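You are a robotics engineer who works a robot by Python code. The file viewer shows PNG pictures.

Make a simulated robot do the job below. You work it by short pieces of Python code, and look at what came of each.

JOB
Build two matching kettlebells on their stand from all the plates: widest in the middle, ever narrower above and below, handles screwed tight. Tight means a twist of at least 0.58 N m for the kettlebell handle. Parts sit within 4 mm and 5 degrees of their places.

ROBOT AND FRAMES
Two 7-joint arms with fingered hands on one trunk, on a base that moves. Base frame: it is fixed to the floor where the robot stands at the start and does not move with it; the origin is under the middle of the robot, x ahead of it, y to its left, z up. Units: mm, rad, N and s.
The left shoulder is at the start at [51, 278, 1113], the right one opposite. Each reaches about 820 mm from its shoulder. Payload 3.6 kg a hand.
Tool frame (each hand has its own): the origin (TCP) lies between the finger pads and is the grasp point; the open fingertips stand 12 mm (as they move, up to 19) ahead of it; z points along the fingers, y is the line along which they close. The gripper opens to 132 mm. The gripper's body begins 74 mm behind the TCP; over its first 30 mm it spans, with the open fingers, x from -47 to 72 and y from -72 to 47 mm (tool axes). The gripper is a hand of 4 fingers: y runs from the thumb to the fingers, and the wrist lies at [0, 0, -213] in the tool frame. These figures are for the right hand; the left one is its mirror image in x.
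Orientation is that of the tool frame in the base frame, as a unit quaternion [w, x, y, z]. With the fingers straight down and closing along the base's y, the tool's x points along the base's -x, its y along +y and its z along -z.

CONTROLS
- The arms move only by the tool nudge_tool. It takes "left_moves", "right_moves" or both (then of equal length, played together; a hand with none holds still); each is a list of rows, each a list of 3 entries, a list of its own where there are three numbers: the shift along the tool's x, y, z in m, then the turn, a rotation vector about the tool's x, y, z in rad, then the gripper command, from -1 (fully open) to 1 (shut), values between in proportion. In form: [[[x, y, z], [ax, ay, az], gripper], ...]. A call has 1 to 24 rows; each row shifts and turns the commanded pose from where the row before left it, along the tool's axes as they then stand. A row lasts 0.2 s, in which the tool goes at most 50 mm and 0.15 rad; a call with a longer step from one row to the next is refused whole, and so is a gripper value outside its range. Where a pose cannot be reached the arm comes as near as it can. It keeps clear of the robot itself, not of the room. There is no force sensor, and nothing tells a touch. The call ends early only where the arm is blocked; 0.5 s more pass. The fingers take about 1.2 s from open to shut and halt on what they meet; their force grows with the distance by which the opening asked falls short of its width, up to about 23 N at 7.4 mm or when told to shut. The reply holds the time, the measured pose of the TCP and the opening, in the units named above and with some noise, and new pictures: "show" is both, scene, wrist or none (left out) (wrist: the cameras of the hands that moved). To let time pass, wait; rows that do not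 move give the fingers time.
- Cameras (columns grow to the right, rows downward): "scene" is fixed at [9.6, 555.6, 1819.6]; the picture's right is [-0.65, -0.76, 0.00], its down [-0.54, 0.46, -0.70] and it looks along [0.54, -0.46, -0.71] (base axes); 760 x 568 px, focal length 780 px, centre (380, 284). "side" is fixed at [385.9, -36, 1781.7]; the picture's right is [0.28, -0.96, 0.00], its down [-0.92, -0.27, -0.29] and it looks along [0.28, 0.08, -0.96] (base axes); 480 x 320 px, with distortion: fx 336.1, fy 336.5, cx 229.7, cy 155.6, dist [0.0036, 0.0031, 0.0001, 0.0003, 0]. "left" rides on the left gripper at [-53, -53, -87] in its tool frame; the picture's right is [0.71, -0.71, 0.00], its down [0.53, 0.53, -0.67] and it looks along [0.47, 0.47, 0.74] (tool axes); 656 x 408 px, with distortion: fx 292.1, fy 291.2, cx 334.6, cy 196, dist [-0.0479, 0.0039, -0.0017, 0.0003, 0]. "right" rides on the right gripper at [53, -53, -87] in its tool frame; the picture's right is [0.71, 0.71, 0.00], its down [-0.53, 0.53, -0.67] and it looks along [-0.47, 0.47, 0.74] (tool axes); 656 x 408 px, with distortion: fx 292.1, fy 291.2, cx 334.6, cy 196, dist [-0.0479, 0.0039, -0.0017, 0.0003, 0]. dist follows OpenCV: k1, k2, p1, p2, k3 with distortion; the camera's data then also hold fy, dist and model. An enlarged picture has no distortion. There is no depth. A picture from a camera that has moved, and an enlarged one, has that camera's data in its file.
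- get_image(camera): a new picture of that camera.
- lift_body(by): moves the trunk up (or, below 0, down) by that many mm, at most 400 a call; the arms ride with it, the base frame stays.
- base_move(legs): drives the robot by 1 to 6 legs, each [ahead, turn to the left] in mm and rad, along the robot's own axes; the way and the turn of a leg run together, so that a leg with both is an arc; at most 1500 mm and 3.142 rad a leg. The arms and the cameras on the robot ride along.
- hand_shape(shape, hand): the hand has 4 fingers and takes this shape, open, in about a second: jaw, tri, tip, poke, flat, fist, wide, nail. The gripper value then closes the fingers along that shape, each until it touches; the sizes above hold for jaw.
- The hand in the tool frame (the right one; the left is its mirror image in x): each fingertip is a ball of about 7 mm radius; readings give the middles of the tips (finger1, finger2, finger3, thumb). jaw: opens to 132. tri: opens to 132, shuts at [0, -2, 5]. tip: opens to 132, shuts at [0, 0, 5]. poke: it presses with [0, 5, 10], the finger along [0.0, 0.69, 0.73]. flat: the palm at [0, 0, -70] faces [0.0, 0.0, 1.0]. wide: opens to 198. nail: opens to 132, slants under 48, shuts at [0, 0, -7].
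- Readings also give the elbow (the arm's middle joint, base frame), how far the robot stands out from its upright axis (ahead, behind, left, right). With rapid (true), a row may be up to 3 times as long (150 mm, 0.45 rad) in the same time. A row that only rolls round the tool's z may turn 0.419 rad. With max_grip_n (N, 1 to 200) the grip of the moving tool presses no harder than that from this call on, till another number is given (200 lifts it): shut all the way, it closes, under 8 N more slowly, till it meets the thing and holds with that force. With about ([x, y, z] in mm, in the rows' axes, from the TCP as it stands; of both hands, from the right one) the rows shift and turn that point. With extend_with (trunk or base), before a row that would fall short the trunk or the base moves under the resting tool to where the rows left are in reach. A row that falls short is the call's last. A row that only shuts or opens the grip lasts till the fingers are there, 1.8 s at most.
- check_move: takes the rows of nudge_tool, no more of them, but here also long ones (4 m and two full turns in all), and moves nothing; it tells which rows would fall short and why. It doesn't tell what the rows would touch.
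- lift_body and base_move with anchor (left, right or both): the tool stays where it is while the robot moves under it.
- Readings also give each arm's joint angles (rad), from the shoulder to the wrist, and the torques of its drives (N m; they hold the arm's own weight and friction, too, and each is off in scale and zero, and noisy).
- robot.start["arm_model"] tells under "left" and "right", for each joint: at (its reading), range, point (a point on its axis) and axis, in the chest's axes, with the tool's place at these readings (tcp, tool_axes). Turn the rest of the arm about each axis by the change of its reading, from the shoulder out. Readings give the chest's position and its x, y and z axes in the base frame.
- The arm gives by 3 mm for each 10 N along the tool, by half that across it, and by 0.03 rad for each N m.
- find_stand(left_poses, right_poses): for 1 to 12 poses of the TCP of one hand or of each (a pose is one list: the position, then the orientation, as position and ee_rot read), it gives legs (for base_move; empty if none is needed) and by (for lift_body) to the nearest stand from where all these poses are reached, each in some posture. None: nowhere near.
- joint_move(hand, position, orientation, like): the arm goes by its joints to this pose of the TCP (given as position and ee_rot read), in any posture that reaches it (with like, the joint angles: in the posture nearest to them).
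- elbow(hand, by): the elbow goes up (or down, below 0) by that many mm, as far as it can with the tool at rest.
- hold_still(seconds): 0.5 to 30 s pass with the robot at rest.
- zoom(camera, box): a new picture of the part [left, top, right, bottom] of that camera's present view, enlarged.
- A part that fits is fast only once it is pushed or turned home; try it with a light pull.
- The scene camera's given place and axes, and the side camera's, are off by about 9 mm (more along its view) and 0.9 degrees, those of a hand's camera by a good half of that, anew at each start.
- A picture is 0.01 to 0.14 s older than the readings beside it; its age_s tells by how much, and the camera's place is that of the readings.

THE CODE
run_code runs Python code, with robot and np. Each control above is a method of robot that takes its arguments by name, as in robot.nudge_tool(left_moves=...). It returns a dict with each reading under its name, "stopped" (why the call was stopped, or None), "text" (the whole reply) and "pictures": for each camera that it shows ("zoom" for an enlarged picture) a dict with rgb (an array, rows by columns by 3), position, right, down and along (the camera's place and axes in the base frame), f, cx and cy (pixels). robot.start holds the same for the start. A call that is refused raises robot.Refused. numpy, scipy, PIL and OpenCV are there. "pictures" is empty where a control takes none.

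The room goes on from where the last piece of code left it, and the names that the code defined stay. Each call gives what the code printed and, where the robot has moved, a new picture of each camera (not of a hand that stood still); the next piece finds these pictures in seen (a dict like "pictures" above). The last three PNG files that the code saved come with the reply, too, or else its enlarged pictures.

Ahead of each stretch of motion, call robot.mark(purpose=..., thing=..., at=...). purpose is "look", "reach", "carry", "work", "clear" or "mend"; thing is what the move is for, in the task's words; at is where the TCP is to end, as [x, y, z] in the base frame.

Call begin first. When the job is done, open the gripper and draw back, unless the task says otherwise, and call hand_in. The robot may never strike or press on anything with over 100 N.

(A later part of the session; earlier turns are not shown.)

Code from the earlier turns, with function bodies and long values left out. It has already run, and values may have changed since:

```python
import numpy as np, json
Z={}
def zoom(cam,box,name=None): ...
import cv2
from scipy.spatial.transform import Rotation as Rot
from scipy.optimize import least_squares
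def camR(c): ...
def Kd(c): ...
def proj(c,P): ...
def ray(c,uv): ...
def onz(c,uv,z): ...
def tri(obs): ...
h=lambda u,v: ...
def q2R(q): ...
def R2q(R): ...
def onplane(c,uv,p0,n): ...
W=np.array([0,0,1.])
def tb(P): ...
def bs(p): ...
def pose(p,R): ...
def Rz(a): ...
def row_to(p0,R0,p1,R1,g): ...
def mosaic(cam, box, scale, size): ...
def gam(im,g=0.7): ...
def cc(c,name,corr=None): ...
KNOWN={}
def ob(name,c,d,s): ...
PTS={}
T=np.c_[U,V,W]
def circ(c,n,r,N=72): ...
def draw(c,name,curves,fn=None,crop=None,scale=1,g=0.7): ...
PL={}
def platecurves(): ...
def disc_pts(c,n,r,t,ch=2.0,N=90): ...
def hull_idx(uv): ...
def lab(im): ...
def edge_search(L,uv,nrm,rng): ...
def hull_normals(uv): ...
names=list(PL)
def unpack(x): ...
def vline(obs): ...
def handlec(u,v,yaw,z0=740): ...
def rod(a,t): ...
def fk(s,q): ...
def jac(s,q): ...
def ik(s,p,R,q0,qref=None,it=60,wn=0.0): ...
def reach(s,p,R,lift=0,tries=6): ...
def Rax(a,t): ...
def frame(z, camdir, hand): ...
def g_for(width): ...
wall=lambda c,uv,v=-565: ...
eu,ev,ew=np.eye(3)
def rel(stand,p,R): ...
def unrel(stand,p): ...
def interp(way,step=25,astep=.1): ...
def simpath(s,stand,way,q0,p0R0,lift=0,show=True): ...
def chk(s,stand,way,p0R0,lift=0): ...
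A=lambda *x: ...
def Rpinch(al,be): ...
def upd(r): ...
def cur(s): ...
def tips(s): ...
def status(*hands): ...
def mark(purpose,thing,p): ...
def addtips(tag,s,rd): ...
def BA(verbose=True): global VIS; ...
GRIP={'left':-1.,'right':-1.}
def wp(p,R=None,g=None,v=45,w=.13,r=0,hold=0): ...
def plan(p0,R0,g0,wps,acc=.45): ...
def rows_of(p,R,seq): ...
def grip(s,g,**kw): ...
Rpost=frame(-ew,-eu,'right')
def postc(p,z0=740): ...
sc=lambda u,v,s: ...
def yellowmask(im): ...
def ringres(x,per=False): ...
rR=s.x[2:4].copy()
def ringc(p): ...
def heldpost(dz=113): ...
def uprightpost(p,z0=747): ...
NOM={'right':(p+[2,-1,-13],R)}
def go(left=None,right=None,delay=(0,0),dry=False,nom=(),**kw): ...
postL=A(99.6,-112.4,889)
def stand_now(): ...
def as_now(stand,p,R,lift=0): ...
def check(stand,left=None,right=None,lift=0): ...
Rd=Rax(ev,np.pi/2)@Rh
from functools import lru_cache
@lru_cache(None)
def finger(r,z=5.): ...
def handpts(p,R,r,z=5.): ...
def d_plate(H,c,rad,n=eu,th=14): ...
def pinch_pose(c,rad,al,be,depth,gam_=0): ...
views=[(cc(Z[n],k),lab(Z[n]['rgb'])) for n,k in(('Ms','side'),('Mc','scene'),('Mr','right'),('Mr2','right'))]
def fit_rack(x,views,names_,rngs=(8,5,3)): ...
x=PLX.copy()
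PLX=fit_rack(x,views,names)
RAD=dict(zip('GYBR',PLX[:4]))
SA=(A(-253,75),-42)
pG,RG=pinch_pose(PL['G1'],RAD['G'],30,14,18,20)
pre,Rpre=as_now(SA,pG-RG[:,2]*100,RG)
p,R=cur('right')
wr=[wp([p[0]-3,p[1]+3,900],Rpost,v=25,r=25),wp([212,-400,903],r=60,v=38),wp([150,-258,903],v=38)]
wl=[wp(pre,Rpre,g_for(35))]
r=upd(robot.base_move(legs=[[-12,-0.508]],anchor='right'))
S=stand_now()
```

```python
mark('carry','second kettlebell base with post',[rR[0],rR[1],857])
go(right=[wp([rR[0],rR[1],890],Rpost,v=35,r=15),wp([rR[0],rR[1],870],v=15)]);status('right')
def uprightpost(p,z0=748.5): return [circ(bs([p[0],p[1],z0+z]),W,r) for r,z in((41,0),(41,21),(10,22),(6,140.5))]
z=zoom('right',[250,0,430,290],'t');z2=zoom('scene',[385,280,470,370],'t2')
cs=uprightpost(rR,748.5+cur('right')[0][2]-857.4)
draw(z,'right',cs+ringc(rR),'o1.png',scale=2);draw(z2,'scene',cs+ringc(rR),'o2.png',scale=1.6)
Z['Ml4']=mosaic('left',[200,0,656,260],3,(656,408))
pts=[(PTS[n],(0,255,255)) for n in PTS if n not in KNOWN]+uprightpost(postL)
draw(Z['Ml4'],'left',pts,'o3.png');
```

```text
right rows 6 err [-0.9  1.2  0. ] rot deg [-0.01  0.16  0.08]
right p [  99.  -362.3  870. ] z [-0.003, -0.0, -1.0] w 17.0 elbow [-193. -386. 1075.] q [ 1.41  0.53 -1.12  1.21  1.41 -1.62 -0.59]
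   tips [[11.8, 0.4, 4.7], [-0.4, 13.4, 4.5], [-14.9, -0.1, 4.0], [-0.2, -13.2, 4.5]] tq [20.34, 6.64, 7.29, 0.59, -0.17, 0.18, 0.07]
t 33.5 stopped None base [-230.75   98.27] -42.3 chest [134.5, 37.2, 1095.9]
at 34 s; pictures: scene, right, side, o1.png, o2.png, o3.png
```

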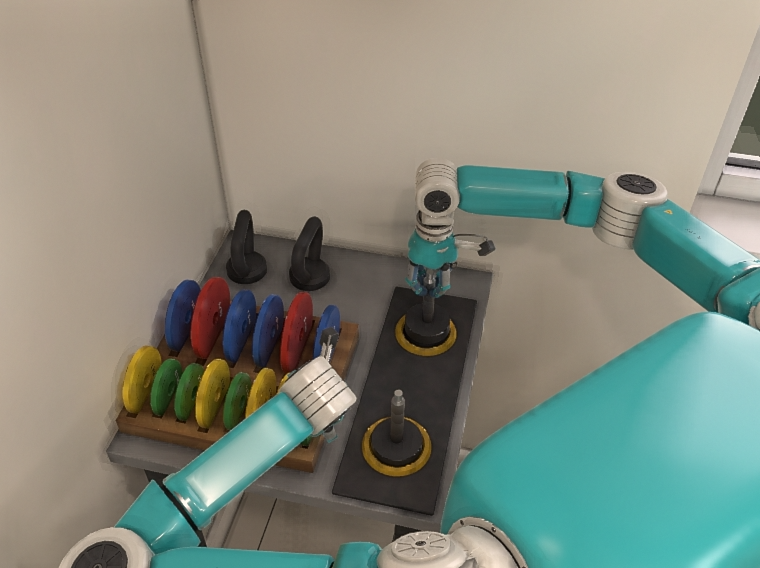

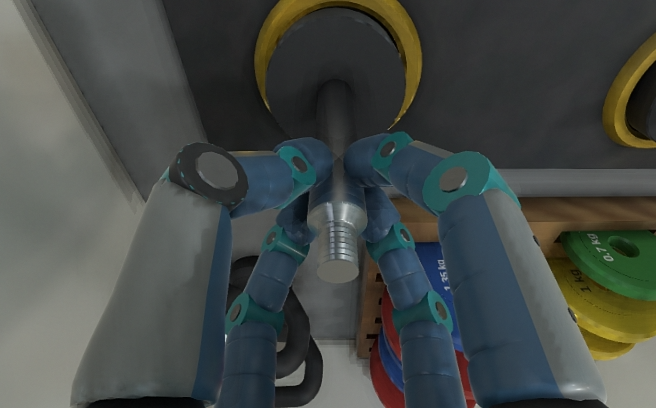

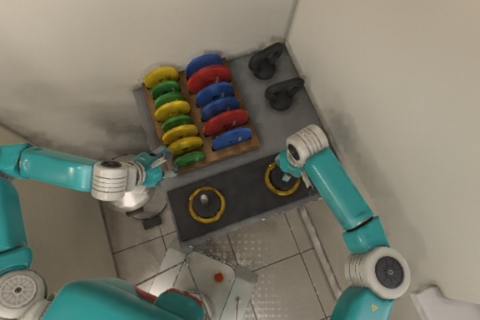

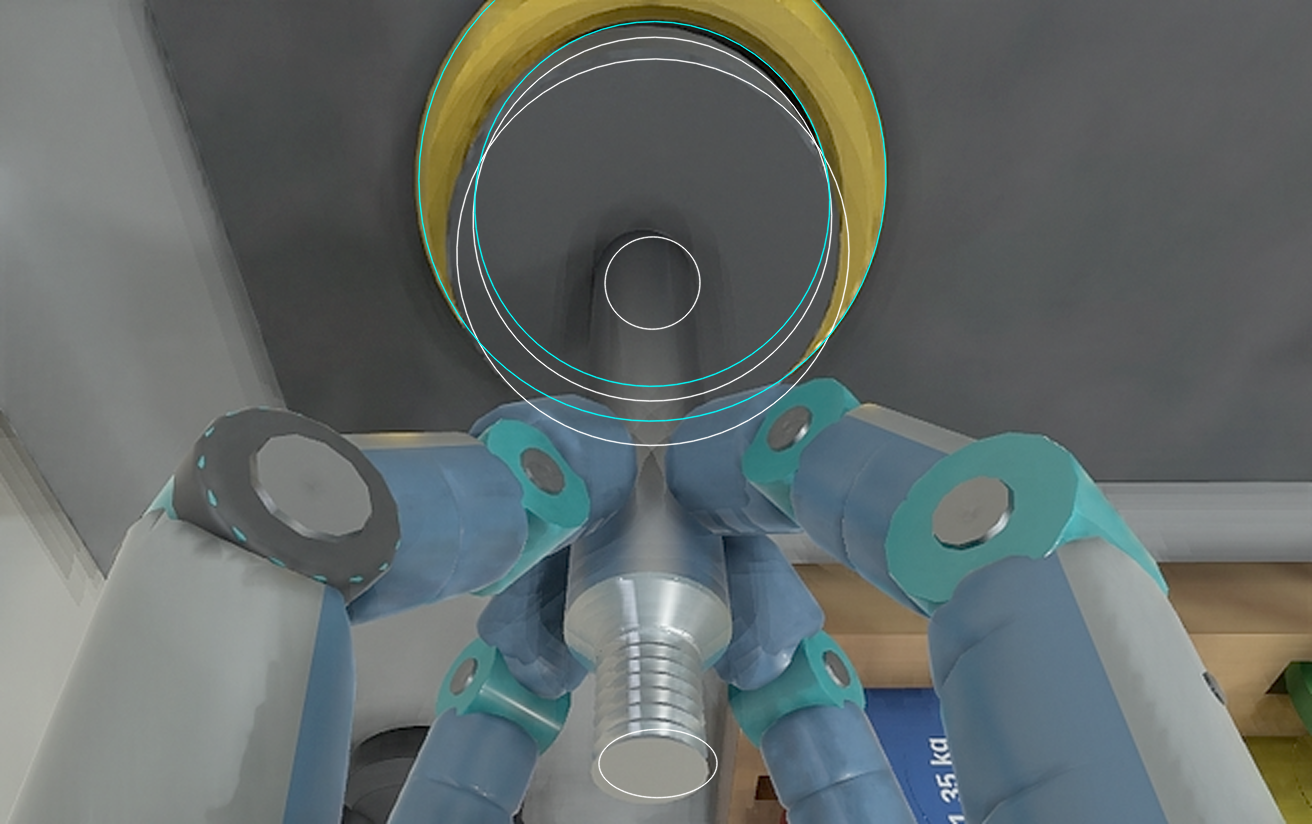

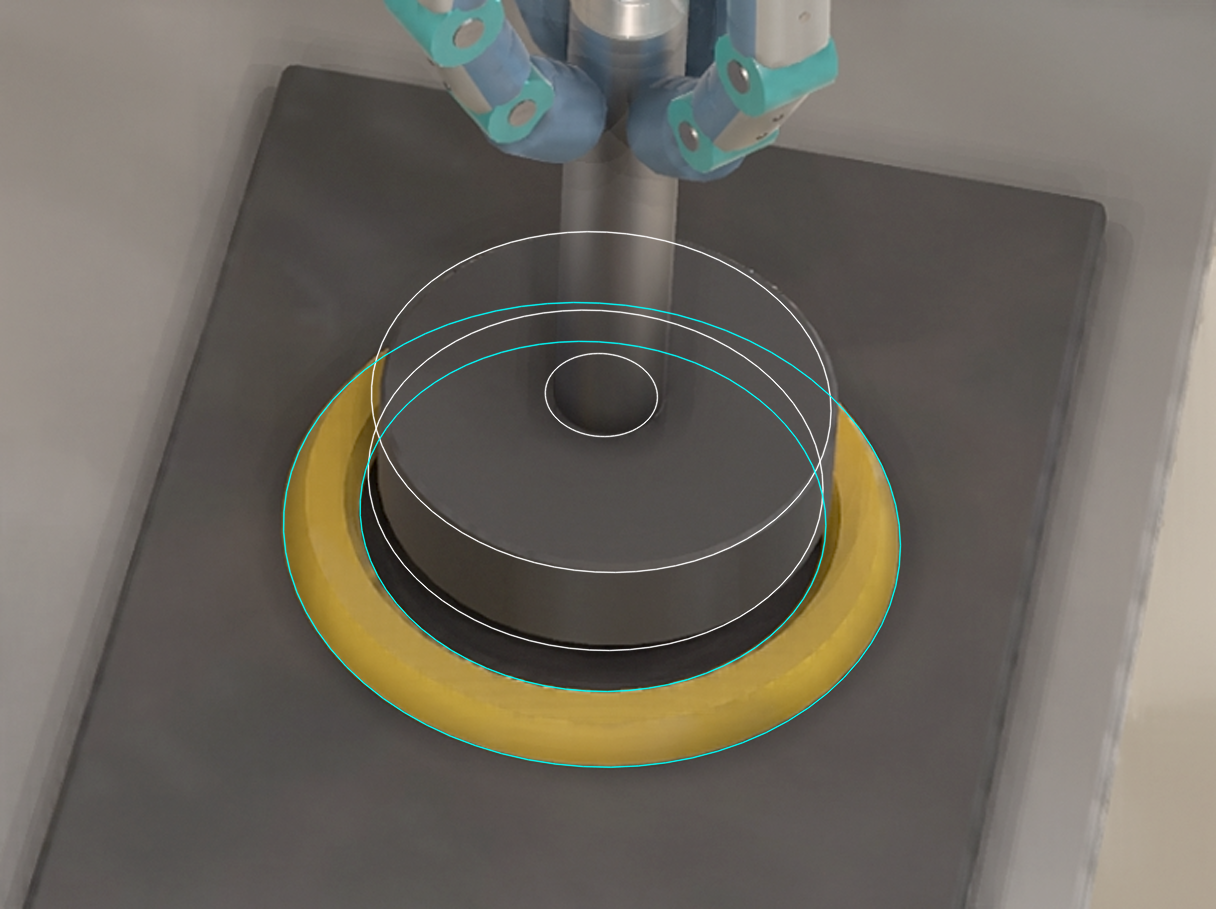

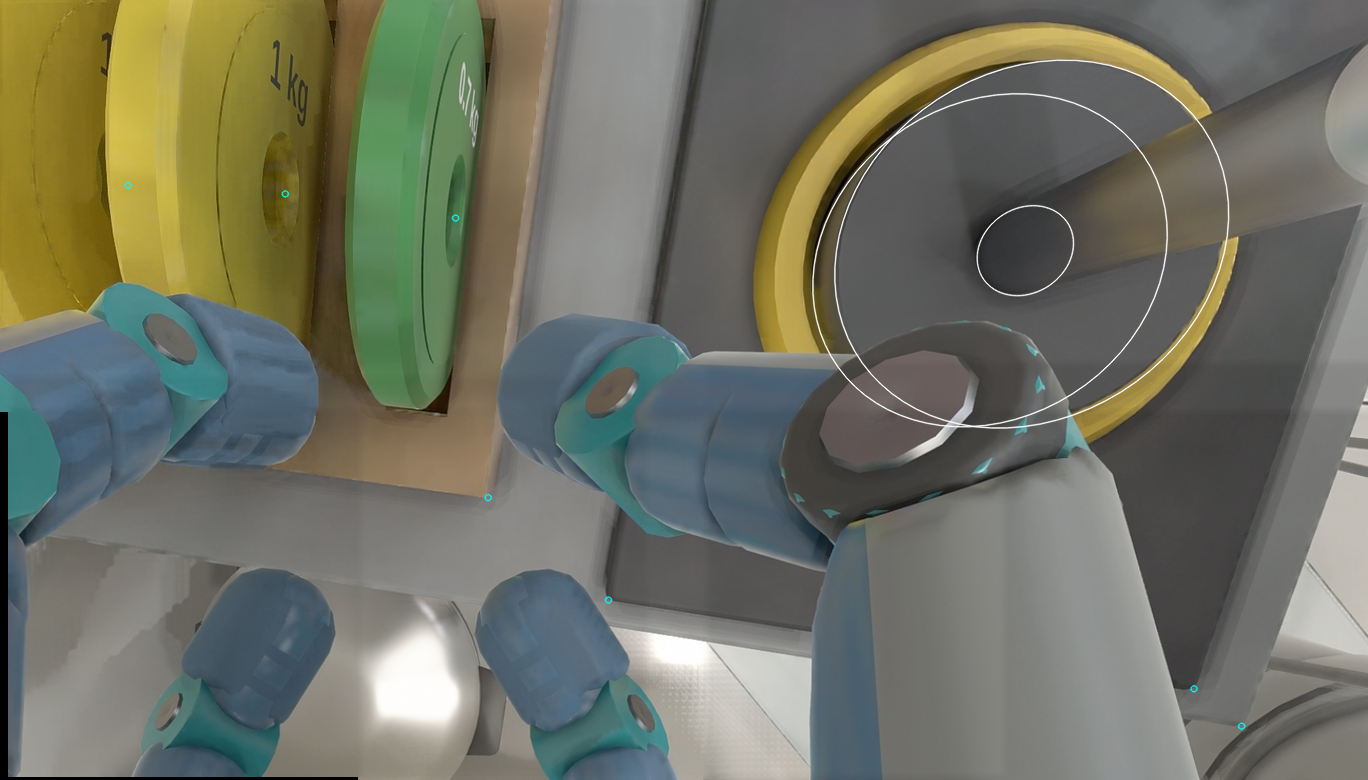

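```python
p,R=cur('right')
go(right=[wp(p+[1.5,1.2,-2],R,v=3,r=1),wp(p+[1.5,1.2,-15.5],R,v=5)]);status('right')
z=zoom('right',[250,0,430,290],'t');z2=zoom('scene',[385,280,470,370],'t2')
cs=uprightpost(rR)
draw(z,'right',cs,'o1.png',scale=1.5);draw(z2,'scene',cs,'o2.png',scale=1.2);
```

```text
right rows 4 err [ 0.9 -0.4  4.6] rot deg [ 0.1  -0.24 -0.11]
right p [ 101.4 -361.5  859.1] z [0.001, 0.002, -1.0] w 17.3 elbow [-187. -390. 1069.] q [ 1.4   0.51 -1.13  1.19  1.4  -1.6  -0.6 ]
   tips [[11.8, 0.4, 4.7], [-0.4, 13.4, 4.5], [-14.9, -0.1, 4.0], [-0.2, -13.2, 4.5]] tq [16.76, 6.53, 4.76, -0.25, -0.86, 0.34, 0.13]
t 34.9 stopped None base [-230.75   98.27] -42.3 chest [132.7, 38.5, 1096.3]
at 35 s; pictures: scene, right, side, o1.png, o2.png
```

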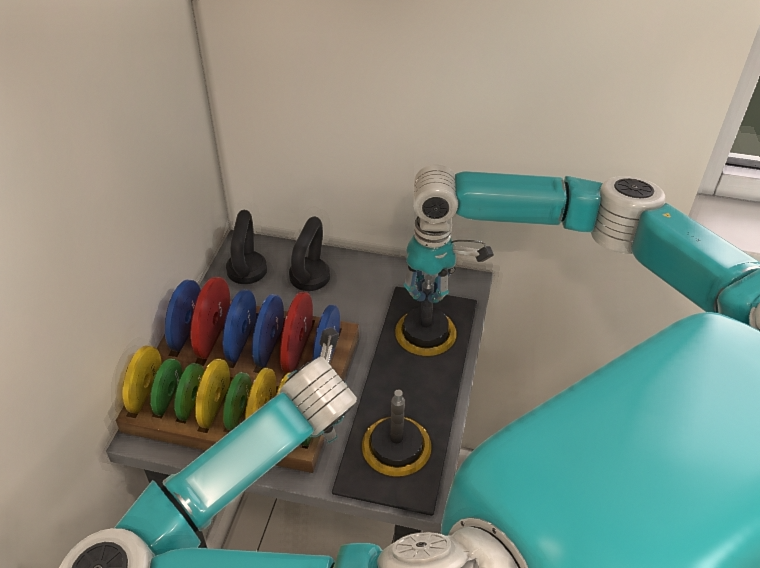

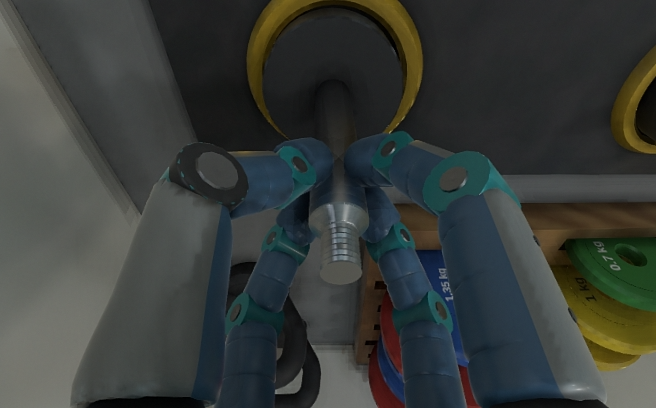

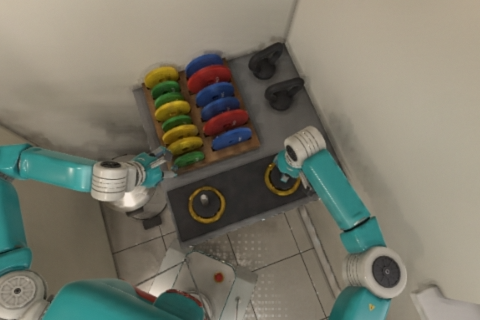

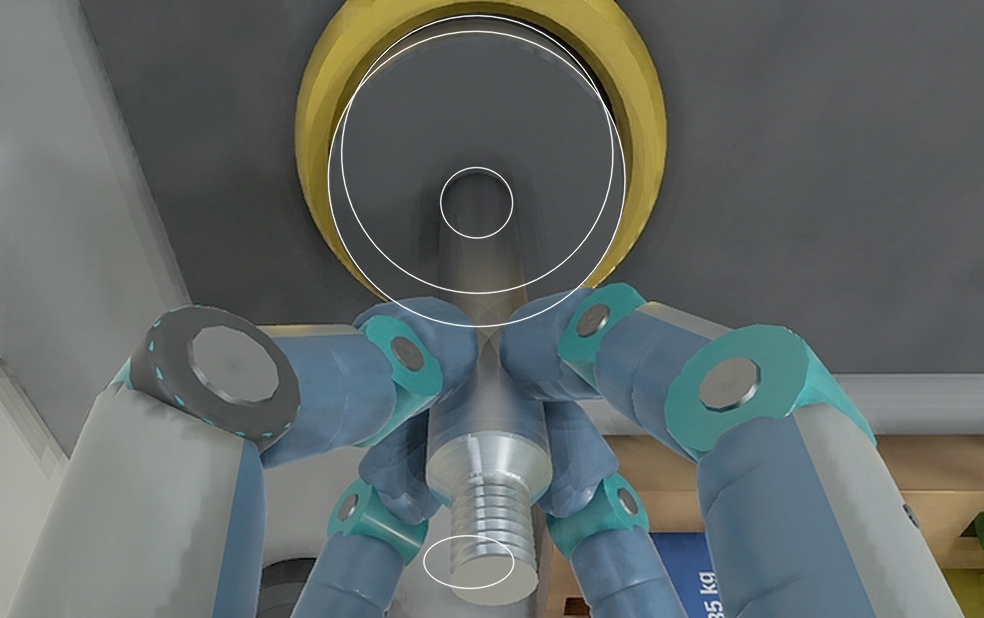

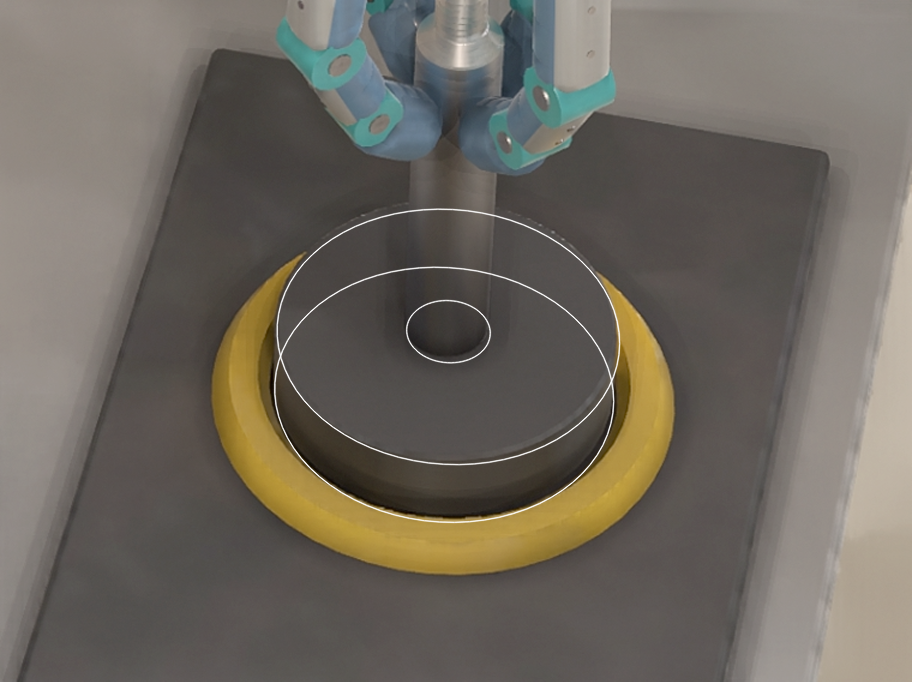

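```python
mark('mend','second kettlebell base with post',[rR[0],rR[1],857])
p,R=NOM['right']
go(right=[wp(p+[0,0,8],R,v=8,r=1),wp(p+[.8,1.4,9.5],R,v=3),wp(p+[.8,1.4,2],R,v=4,r=.5),wp(p+[0,0,-.5],R,v=3)],nom=['right']);status('right')
z=zoom('right',[250,0,430,290],'t');z2=zoom('scene',[385,280,470,370],'t2')
cs=uprightpost(rR)
draw(z,'right',cs,'o1.png',scale=1.5);draw(z2,'scene',cs,'o2.png',scale=1.2);
```

```text
right rows 6 err [0.4 0.3 5.5] rot deg [ 0.01 -0.16 -0.11]
right p [ 100.9 -360.8  859.5] z [0.0, 0.0, -1.0] w 17.1 elbow [-188. -387. 1068.] q [ 1.41  0.52 -1.14  1.2   1.41 -1.6  -0.59]
   tips [[11.8, 0.4, 4.7], [-0.4, 13.4, 4.5], [-14.9, -0.1, 4.0], [-0.2, -13.2, 4.5]] tq [16.09, 5.92, 4.65, -0.48, -0.63, 0.88, 0.05]
t 36.5 stopped None base [-230.75   98.27] -42.3 chest [132.4, 38.3, 1093.9]
at 37 s; pictures: scene, side, o1.png, o2.png
```

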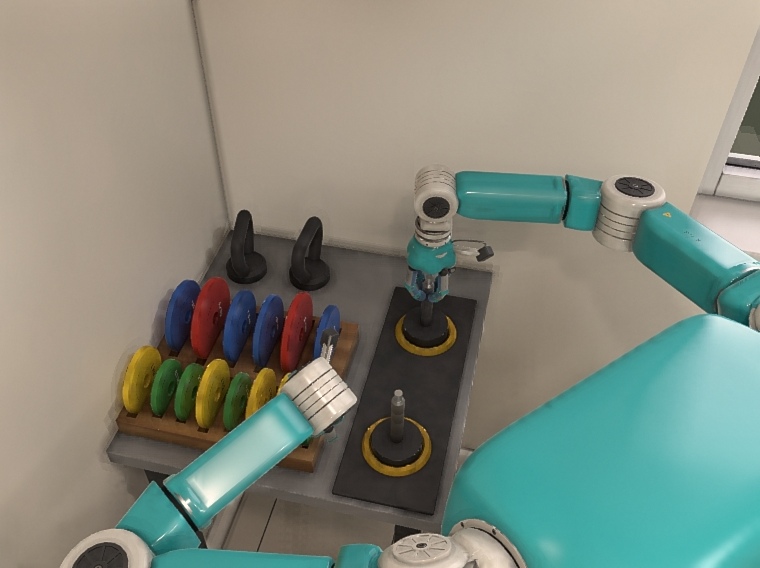

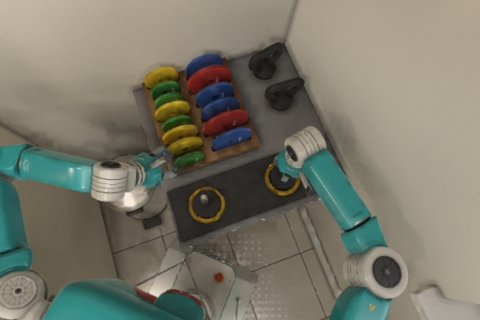

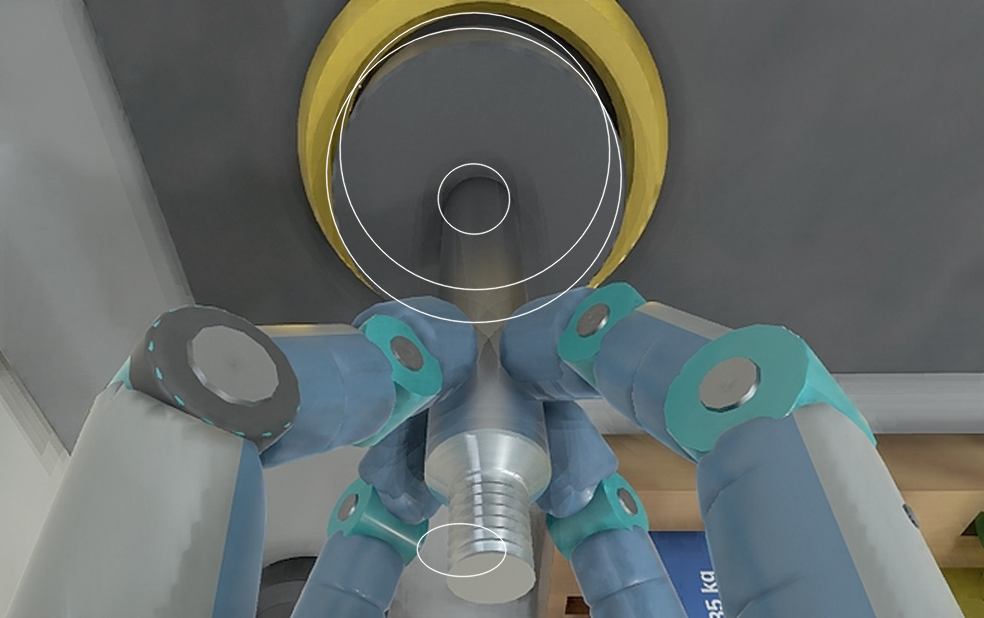

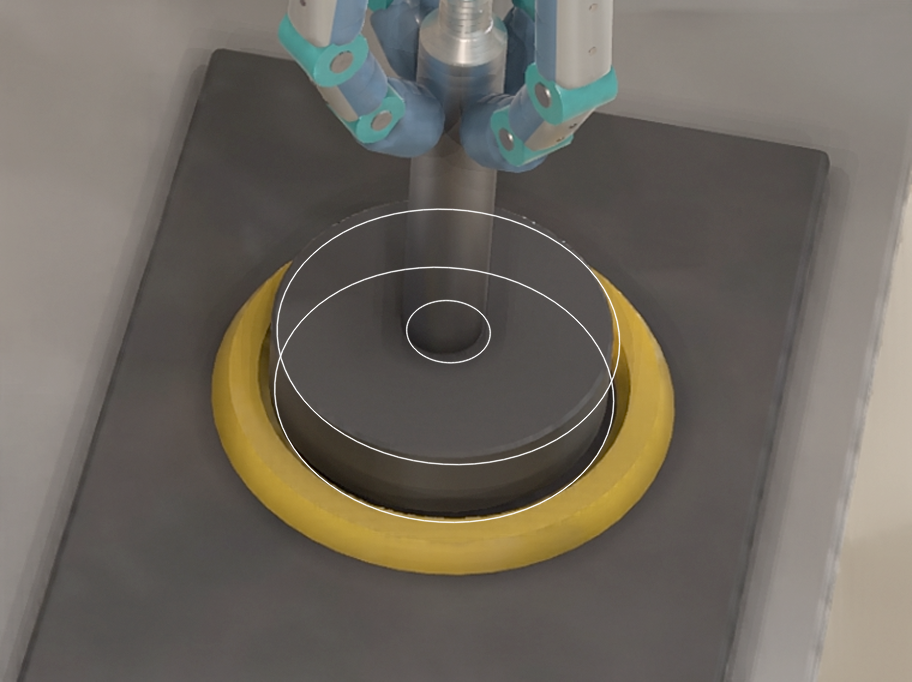

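```python
mark('clear','second kettlebell base with post',[rR[0],rR[1],925])
grip('right',g_for(60));status('right')
z=zoom('right',[250,0,430,290],'t');z2=zoom('scene',[385,270,470,370],'t2')
cs=uprightpost([100.5,-362.8])
draw(z,'right',cs,'o1.png',scale=1.5);draw(z2,'scene',cs,'o2.png',scale=1.5);
```

```text
right p [ 100.4 -360.8  855.5] z [-0.001, -0.002, -1.0] w 60.2 elbow [-188. -385. 1068.] q [ 1.41  0.52 -1.15  1.19  1.41 -1.59 -0.6 ]
   tips [[36.2, 0.6, 5.1], [0.2, 35.6, 4.7], [-36.3, -0.4, 5.0], [0.3, -35.5, 4.7]] tq [15.04, 5.29, 4.11, 0.26, -0.05, 0.18, 0.04]
t 38.0 stopped None base [-230.75   98.27] -42.3 chest [132.9, 38.4, 1093.8]
at 38 s; pictures: scene, right, side, o1.png, o2.png
```

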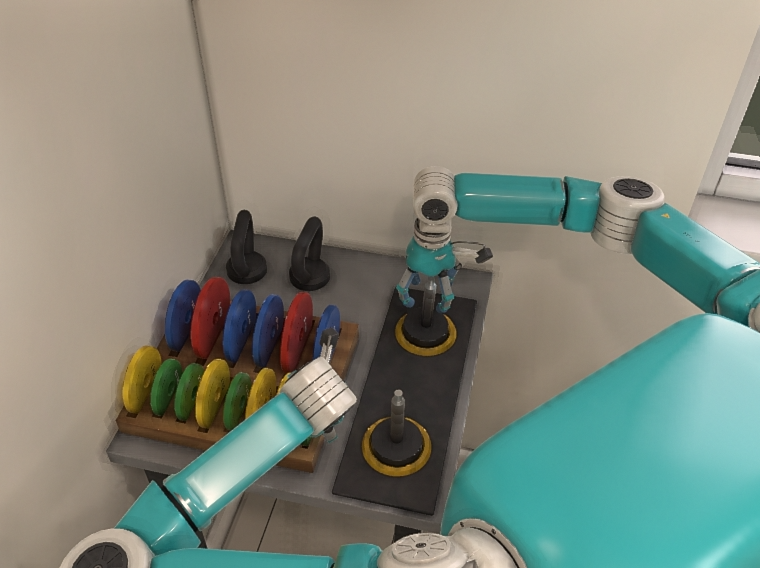

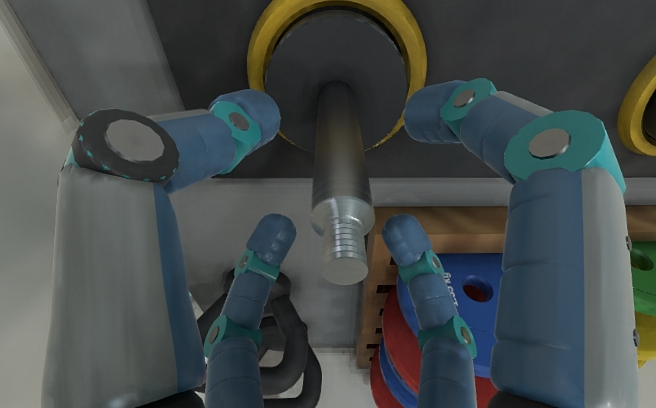

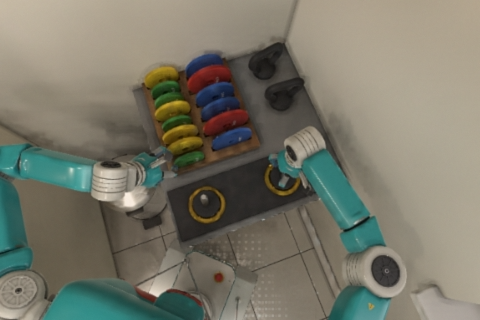

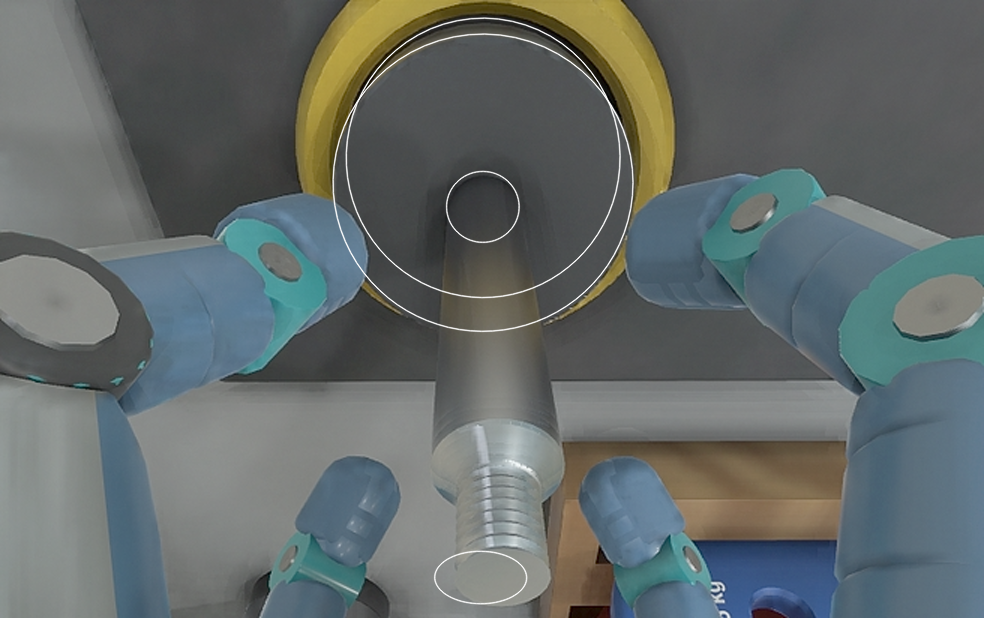

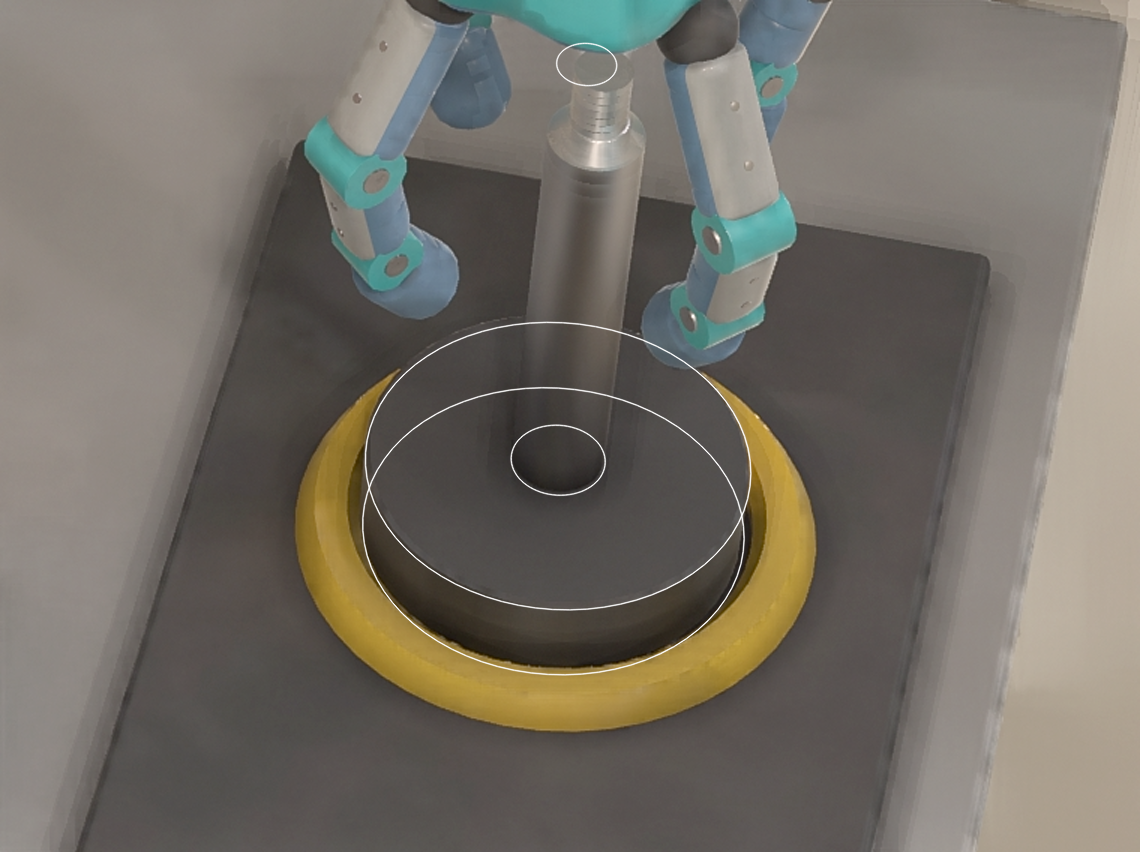

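```python
mark('mend','second kettlebell base with post',[99.6,-362.6,855])
p,R=cur('right')
go(right=[wp([98.3,-360.8,856],Rpost,g_for(24),hold=2)])
grip('right',1)
R1=Rz(-.45)@Rpost
go(right=[wp([98.3,-361.2,857],Rz(-.2)@Rpost,w=.1,r=1),wp([99.5,-362.5,853.5],R1,w=.1)],nom=['right']);status('right')
z=zoom('right',[250,0,430,290],'t');z2=zoom('scene',[385,270,470,370],'t2')
cs=uprightpost([99.8,-362.8])
draw(z,'right',cs,'o1.png',scale=1.5);draw(z2,'scene',cs,'o2.png',scale=1.5);
```

```text
right rows 3 err [ 0.7 -1.  -1. ] rot deg [-0.09  0.07 -0.14]
right rows 7 err [ 0.  -0.9 -0.6] rot deg [-0.02 -0.16  0.24]
right p [  99.5 -363.4  852.9] z [0.003, -0.0, -1.0] w 20.0 elbow [-188. -388. 1061.] q [ 1.38  0.51 -1.11  1.19  1.38 -1.61 -0.16]
   tips [[13.9, 0.3, 4.4], [-0.3, 13.5, 2.6], [-13.8, 0.3, 2.6], [-0.4, -13.1, 3.7]] tq [15.09, 5.91, 4.06, 0.01, -0.44, 0.44, 0.21]
t 41.8 stopped None base [-230.75   98.27] -42.3 chest [133.8, 37.8, 1093.4]
at 42 s; pictures: scene, right, side, o1.png, o2.png
```

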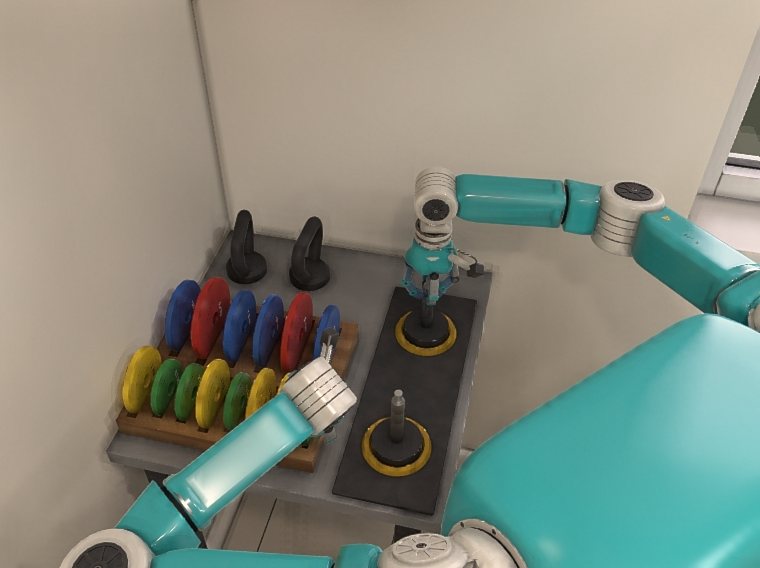

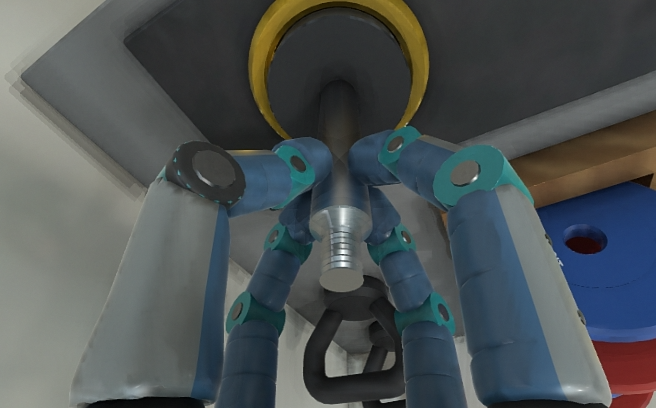

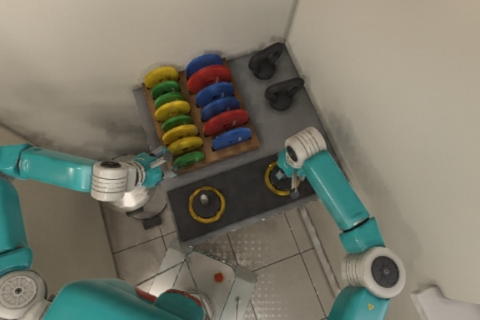

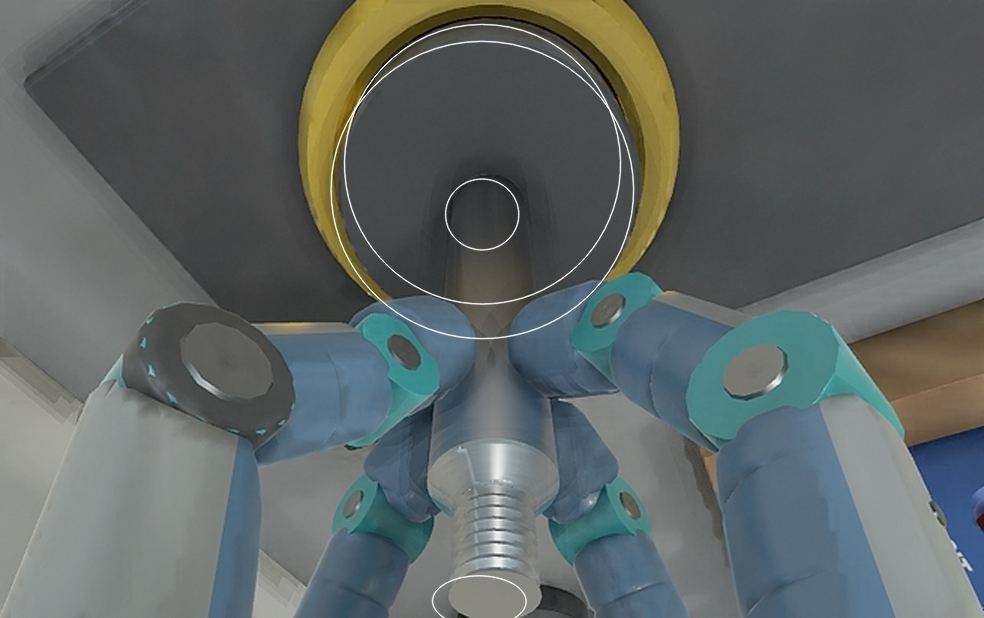

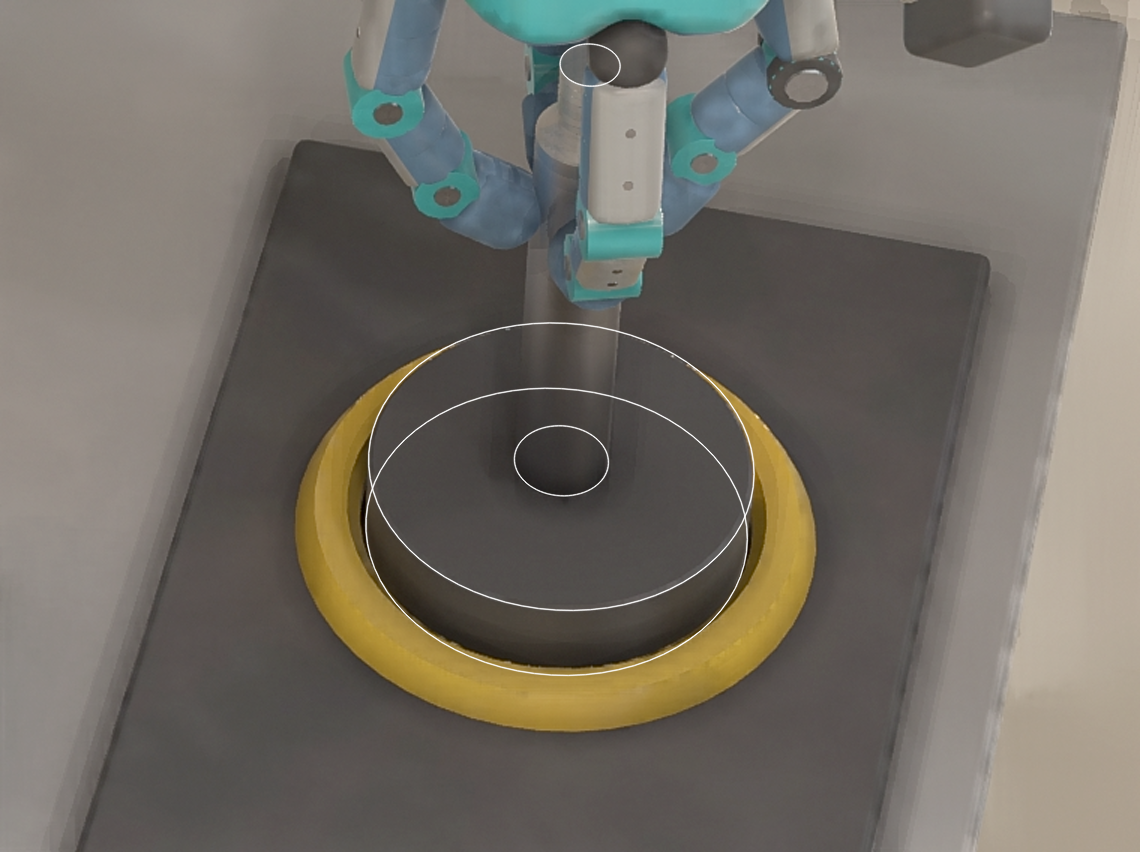

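```python
INRACK=list(names);STACK={'L':[],'R':[]};POST={'L':postL.copy(),'R':A(99.8,-362.8,889)};ZB=770.5
UW,VW=557.,-563.
def bodypts(p,R,s):
    out=[]
    for z,r in((-80,41),(-100,41),(-125,33),(-160,33)):
        for t in np.linspace(0,2*np.pi,12,endpoint=False): out.append(np.r_[p+R@[r*np.cos(t),r*np.sin(t),z],7])
    out.append(np.r_[p+R@[0,0,-213],48]);out.append(np.r_[p+R@[53 if s=='right' else -53,-53,-92],17])
    return np.array(out)
def tipz(r): return 5. if r<=73 else float(-73.5+np.sqrt(87.2**2-(r-35)**2))
def allpts(p,R,s,width): r=width/2+7;return np.vstack([handpts(p,R,r,round(tipz(r),1)),bodypts(p,R,s)])
def discpts(c,n,rad): 
    return np.vstack([np.c_[circ(c,n,rad-7,24),np.full(25,7.)],np.c_[circ(c,n,rad*.55,12),np.full(13,7.)]])
def d_box(H,lo,hi):
    d=np.maximum(np.array(lo)-H[:,:3],H[:,:3]-np.array(hi));return np.linalg.norm(np.maximum(d,0),axis=1)+np.minimum(d.max(1),0)-H[:,3]
HANDLES={'H1':A(351,-457,740),'H2':A(477,-445,740)}
def clearance(H,skip=()):
    d={'farwall':(UW-H[:,0]-H[:,3]).min(),'rightwall':(H[:,1]-H[:,3]-VW).min(),'table':d_box(H,[0,-558,700],[554,0,748.5]).min(),'rack':d_box(H,[218,-331,740],[548,-38,773]).min()}
    for n in INRACK: d[n]=d_plate(H,PL[n],RAD[n[0]]).min()
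    for k,P in POST.items():
        d['post'+k]=d_plate(H,A(P[0],P[1],829),10,ew,120).min()
        if STACK[k]: d['stack'+k]=min(d_plate(H,A(P[0],P[1],ZB+7+14*i),RAD[n[0]],ew).min() for i,n in enumerate(STACK[k]))
    for k,P in HANDLES.items(): d[k]=d_box(H,P+[-25,-68,0],P+[25,68,128]).min()
    return {k:v for k,v in d.items() if k not in skip}
def worst(d,n=3): return [(k,round(float(v),1)) for k,v in sorted(d.items(),key=lambda x:x[1])[:n]]
ORDER=[('G1','R'),('Y2','R'),('B1','R'),('R2','R'),('B3','R'),('Y5','R'),('G6','R'),('G7','L'),('Y3','L'),('B4','L'),('R5','L'),('B6','L'),('Y8','L'),('G4','L')]
for n,k in ORDER:
    print(n,end=': ')
    for al,be,depth,gm in ([(30,b,18,20) for b in(0,5,10,14)] if n[0]=='G' else [(30,b,19,12) for b in(0,5,10,14,18)] if n[0]=='Y' else [(a,b,22,8) for a,b in((35,0),(35,5),(50,8),(50,12))]):
        p,R=pinch_pose(PL[n],RAD[n[0]],al,be,depth,gm);print((al,be),worst(clearance(allpts(p,R,'left',35),[n]),1),end=' ')
    print();INRACK.remove(n)
INRACK=list(names)
```

```text
G1: (30, 0) [('Y2', -4.1)] (30, 5) [('Y2', -1.4)] (30, 10) [('Y2', 1.2)] (30, 14) [('Y2', 3.2)] 
Y2: (30, 0) [('Y3', -1.5)] (30, 5) [('Y3', 0.6)] (30, 10) [('Y3', 2.4)] (30, 14) [('Y3', 4.0)] (30, 18) [('Y3', 5.7)] 
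B1: (35, 0) [('R2', 3.3)] (35, 5) [('R2', 7.3)] (50, 8) [('R2', 8.7)] (50, 12) [('R2', 12.1)] 
R2: (35, 0) [('B3', 10.7)] (35, 5) [('B3', 12.6)] (50, 8) [('B3', 12.5)] (50, 12) [('B3', 14.3)] 
B3: (35, 0) [('B4', 6.7)] (35, 5) [('B4', 9.7)] (50, 8) [('B4', 10.3)] (50, 12) [('B4', 12.9)] 
Y5: (30, 0) [('G6', 5.1)] (30, 5) [('G4', 3.2)] (30, 10) [('G4', 1.1)] (30, 14) [('G4', -0.7)] (30, 18) [('G4', -2.2)] 
G6: (30, 0) [('G7', -0.3)] (30, 5) [('G7', 1.6)] (30, 10) [('G7', 3.8)] (30, 14) [('G7', 5.4)] 
G7: (30, 0) [('Y8', -4.1)] (30, 5) [('Y8', -1.5)] (30, 10) [('Y8', 1.2)] (30, 14) [('Y8', 3.2)] 
Y3: (30, 0) [('G4', 5.0)] (30, 5) [('G4', 6.7)] (30, 10) [('G4', 8.3)] (30, 14) [('G4', 9.5)] (30, 18) [('G4', 10.5)] 
B4: (35, 0) [('R5', 3.0)] (35, 5) [('R5', 7.1)] (50, 8) [('R5', 8.4)] (50, 12) [('R5', 11.8)] 
R5: (35, 0) [('B6', 10.7)] (35, 5) [('B6', 12.6)] (50, 8) [('B6', 12.5)] (50, 12) [('B6', 14.2)] 
B6: (35, 0) [('farwall', -4.6)] (35, 5) [('farwall', 4.3)] (50, 8) [('farwall', 6.9)] (50, 12) [('farwall', 10.1)] 
Y8: (30, 0) [('farwall', -17.4)] (30, 5) [('farwall', -8.5)] (30, 10) [('farwall', -4.3)] (30, 14) [('farwall', -1.1)] (30, 18) [('farwall', 1.6)] 
G4: (30, 0) [('rack', 29.1)] (30, 5) [('rack', 27.8)] (30, 10) [('rack', 26.5)] (30, 14) [('rack', 25.5)]
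at 42 s; pictures: none, as the robot has not moved
```

```python
PINCH=dict(G1=(30,14,18,20),Y2=(30,11,19,12),B1=(35,3,22,8),R2=(35,0,22,8),B3=(35,0,22,8),Y5=(30,0,19,12),G6=(30,10,18,20),G7=(30,14,18,20),Y3=(30,0,19,12),B4=(38,3,22,8),R5=(45,2,22,8),B6=(52,10,22,8),Y8=(30,19,19,12),G4=(30,0,18,20))
FULL={'left':132.,'right':132.}
def gw(s,width): return float(np.clip(1-2*width/FULL[s],-1,1))
HELD={'left':None,'right':None}   # (name, centre in tool frame, normal in tool frame)
def verify(seq,skip=None,mutual=True):
    skip=skip or {};N=max(len(x) for x in seq.values());out={'left':{},'right':{}};mm=(1e9,0);prev={s:(*cur(s),GRIP[s]) for s in('left','right')}
    for i in range(N):
        nxt={s:(seq[s][min(i,len(seq[s])-1)] if s in seq else prev[s]) for s in prev}
        for f in(.5,1):
            H={}
            for s in prev:
                (p0,R0,g0),(p1,R1,g1)=prev[s],nxt[s];p=p0+(p1-p0)*f;R=R0@Rot.from_rotvec(f*Rot.from_matrix(R0.T@R1).as_rotvec()).as_matrix()
                wd=FULL[s]*(1-g1)/2
                if HELD[s] and g1>.9: wd=25 if s=='left' else 2*RAD[HELD[s][0][0]]
                H[s]=allpts(p,R,s,max(wd,12))
                if HELD[s] and g1>.9: H[s]=np.vstack([H[s],discpts(p+R@HELD[s][1],R@HELD[s][2],RAD[HELD[s][0][0]])])
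                if s in seq:
                    for k,v in clearance(H[s],skip.get(s,())).items(): out[s][k]=min(out[s].get(k,1e9),v)
            a,b=H['left'],H['right'];d=(np.linalg.norm(a[:,None,:3]-b[None,:,:3],axis=2)-a[:,None,3]-b[None,:,3]).min();mm=min(mm,(round(float(d),1),i))
        prev=nxt
    print({s:worst(out[s]) for s in seq},'between hands',mm)
mark('clear','second kettlebell base with post',[100,-363,925])
r=upd(robot.hand_shape(shape='wide',hand='right'));FULL['right']=198.;GRIP['right']=-1.;status('right')
def platec(c,n,rad,col=(255,255,255)):
    n=np.array(n,float);return [(circ(bs(c+n*s*a),T@n,r),col) for s in(-1,1) for a,r in((4.8,rad),)]+[(circ(bs(c-n*7),T@n,11),col)]
z=zoom('left',[230,0,450,200],'t');draw(z,'left',platec(PL['G1'],eu,RAD['G'])+platec(PL['Y2'],eu,RAD['Y']),'o1.png',scale=1.7)
z2=zoom('scene',[385,270,470,370],'t2');draw(z2,'scene',uprightpost([99.8,-362.8]),'o2.png',scale=1.3)
z=zoom('right',[250,0,430,310],'t3');draw(z,'right',uprightpost([99.8,-362.8]),'o3.png',scale=1.5);
```

```text
right p [  99.9 -363.4  853.9] z [0.005, -0.004, -1.0] w 194.0 elbow [-193. -384. 1064.] q [ 1.39  0.52 -1.13  1.19  1.39 -1.59 -0.15]
   tips [[100.4, -0.1, -12.6], [-0.4, 99.5, -12.8], [-101.6, 0.6, -14.6], [-0.1, -102.2, -15.8]] tq [14.03, 4.76, 3.58, 0.23, -0.14, 0.27, 0.02]
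t 42.7 stopped None base [-230.75   98.27] -42.3 chest [133.0, 38.1, 1097.1]
at 43 s; pictures: scene, right, side, o1.png, o2.png, o3.png
```

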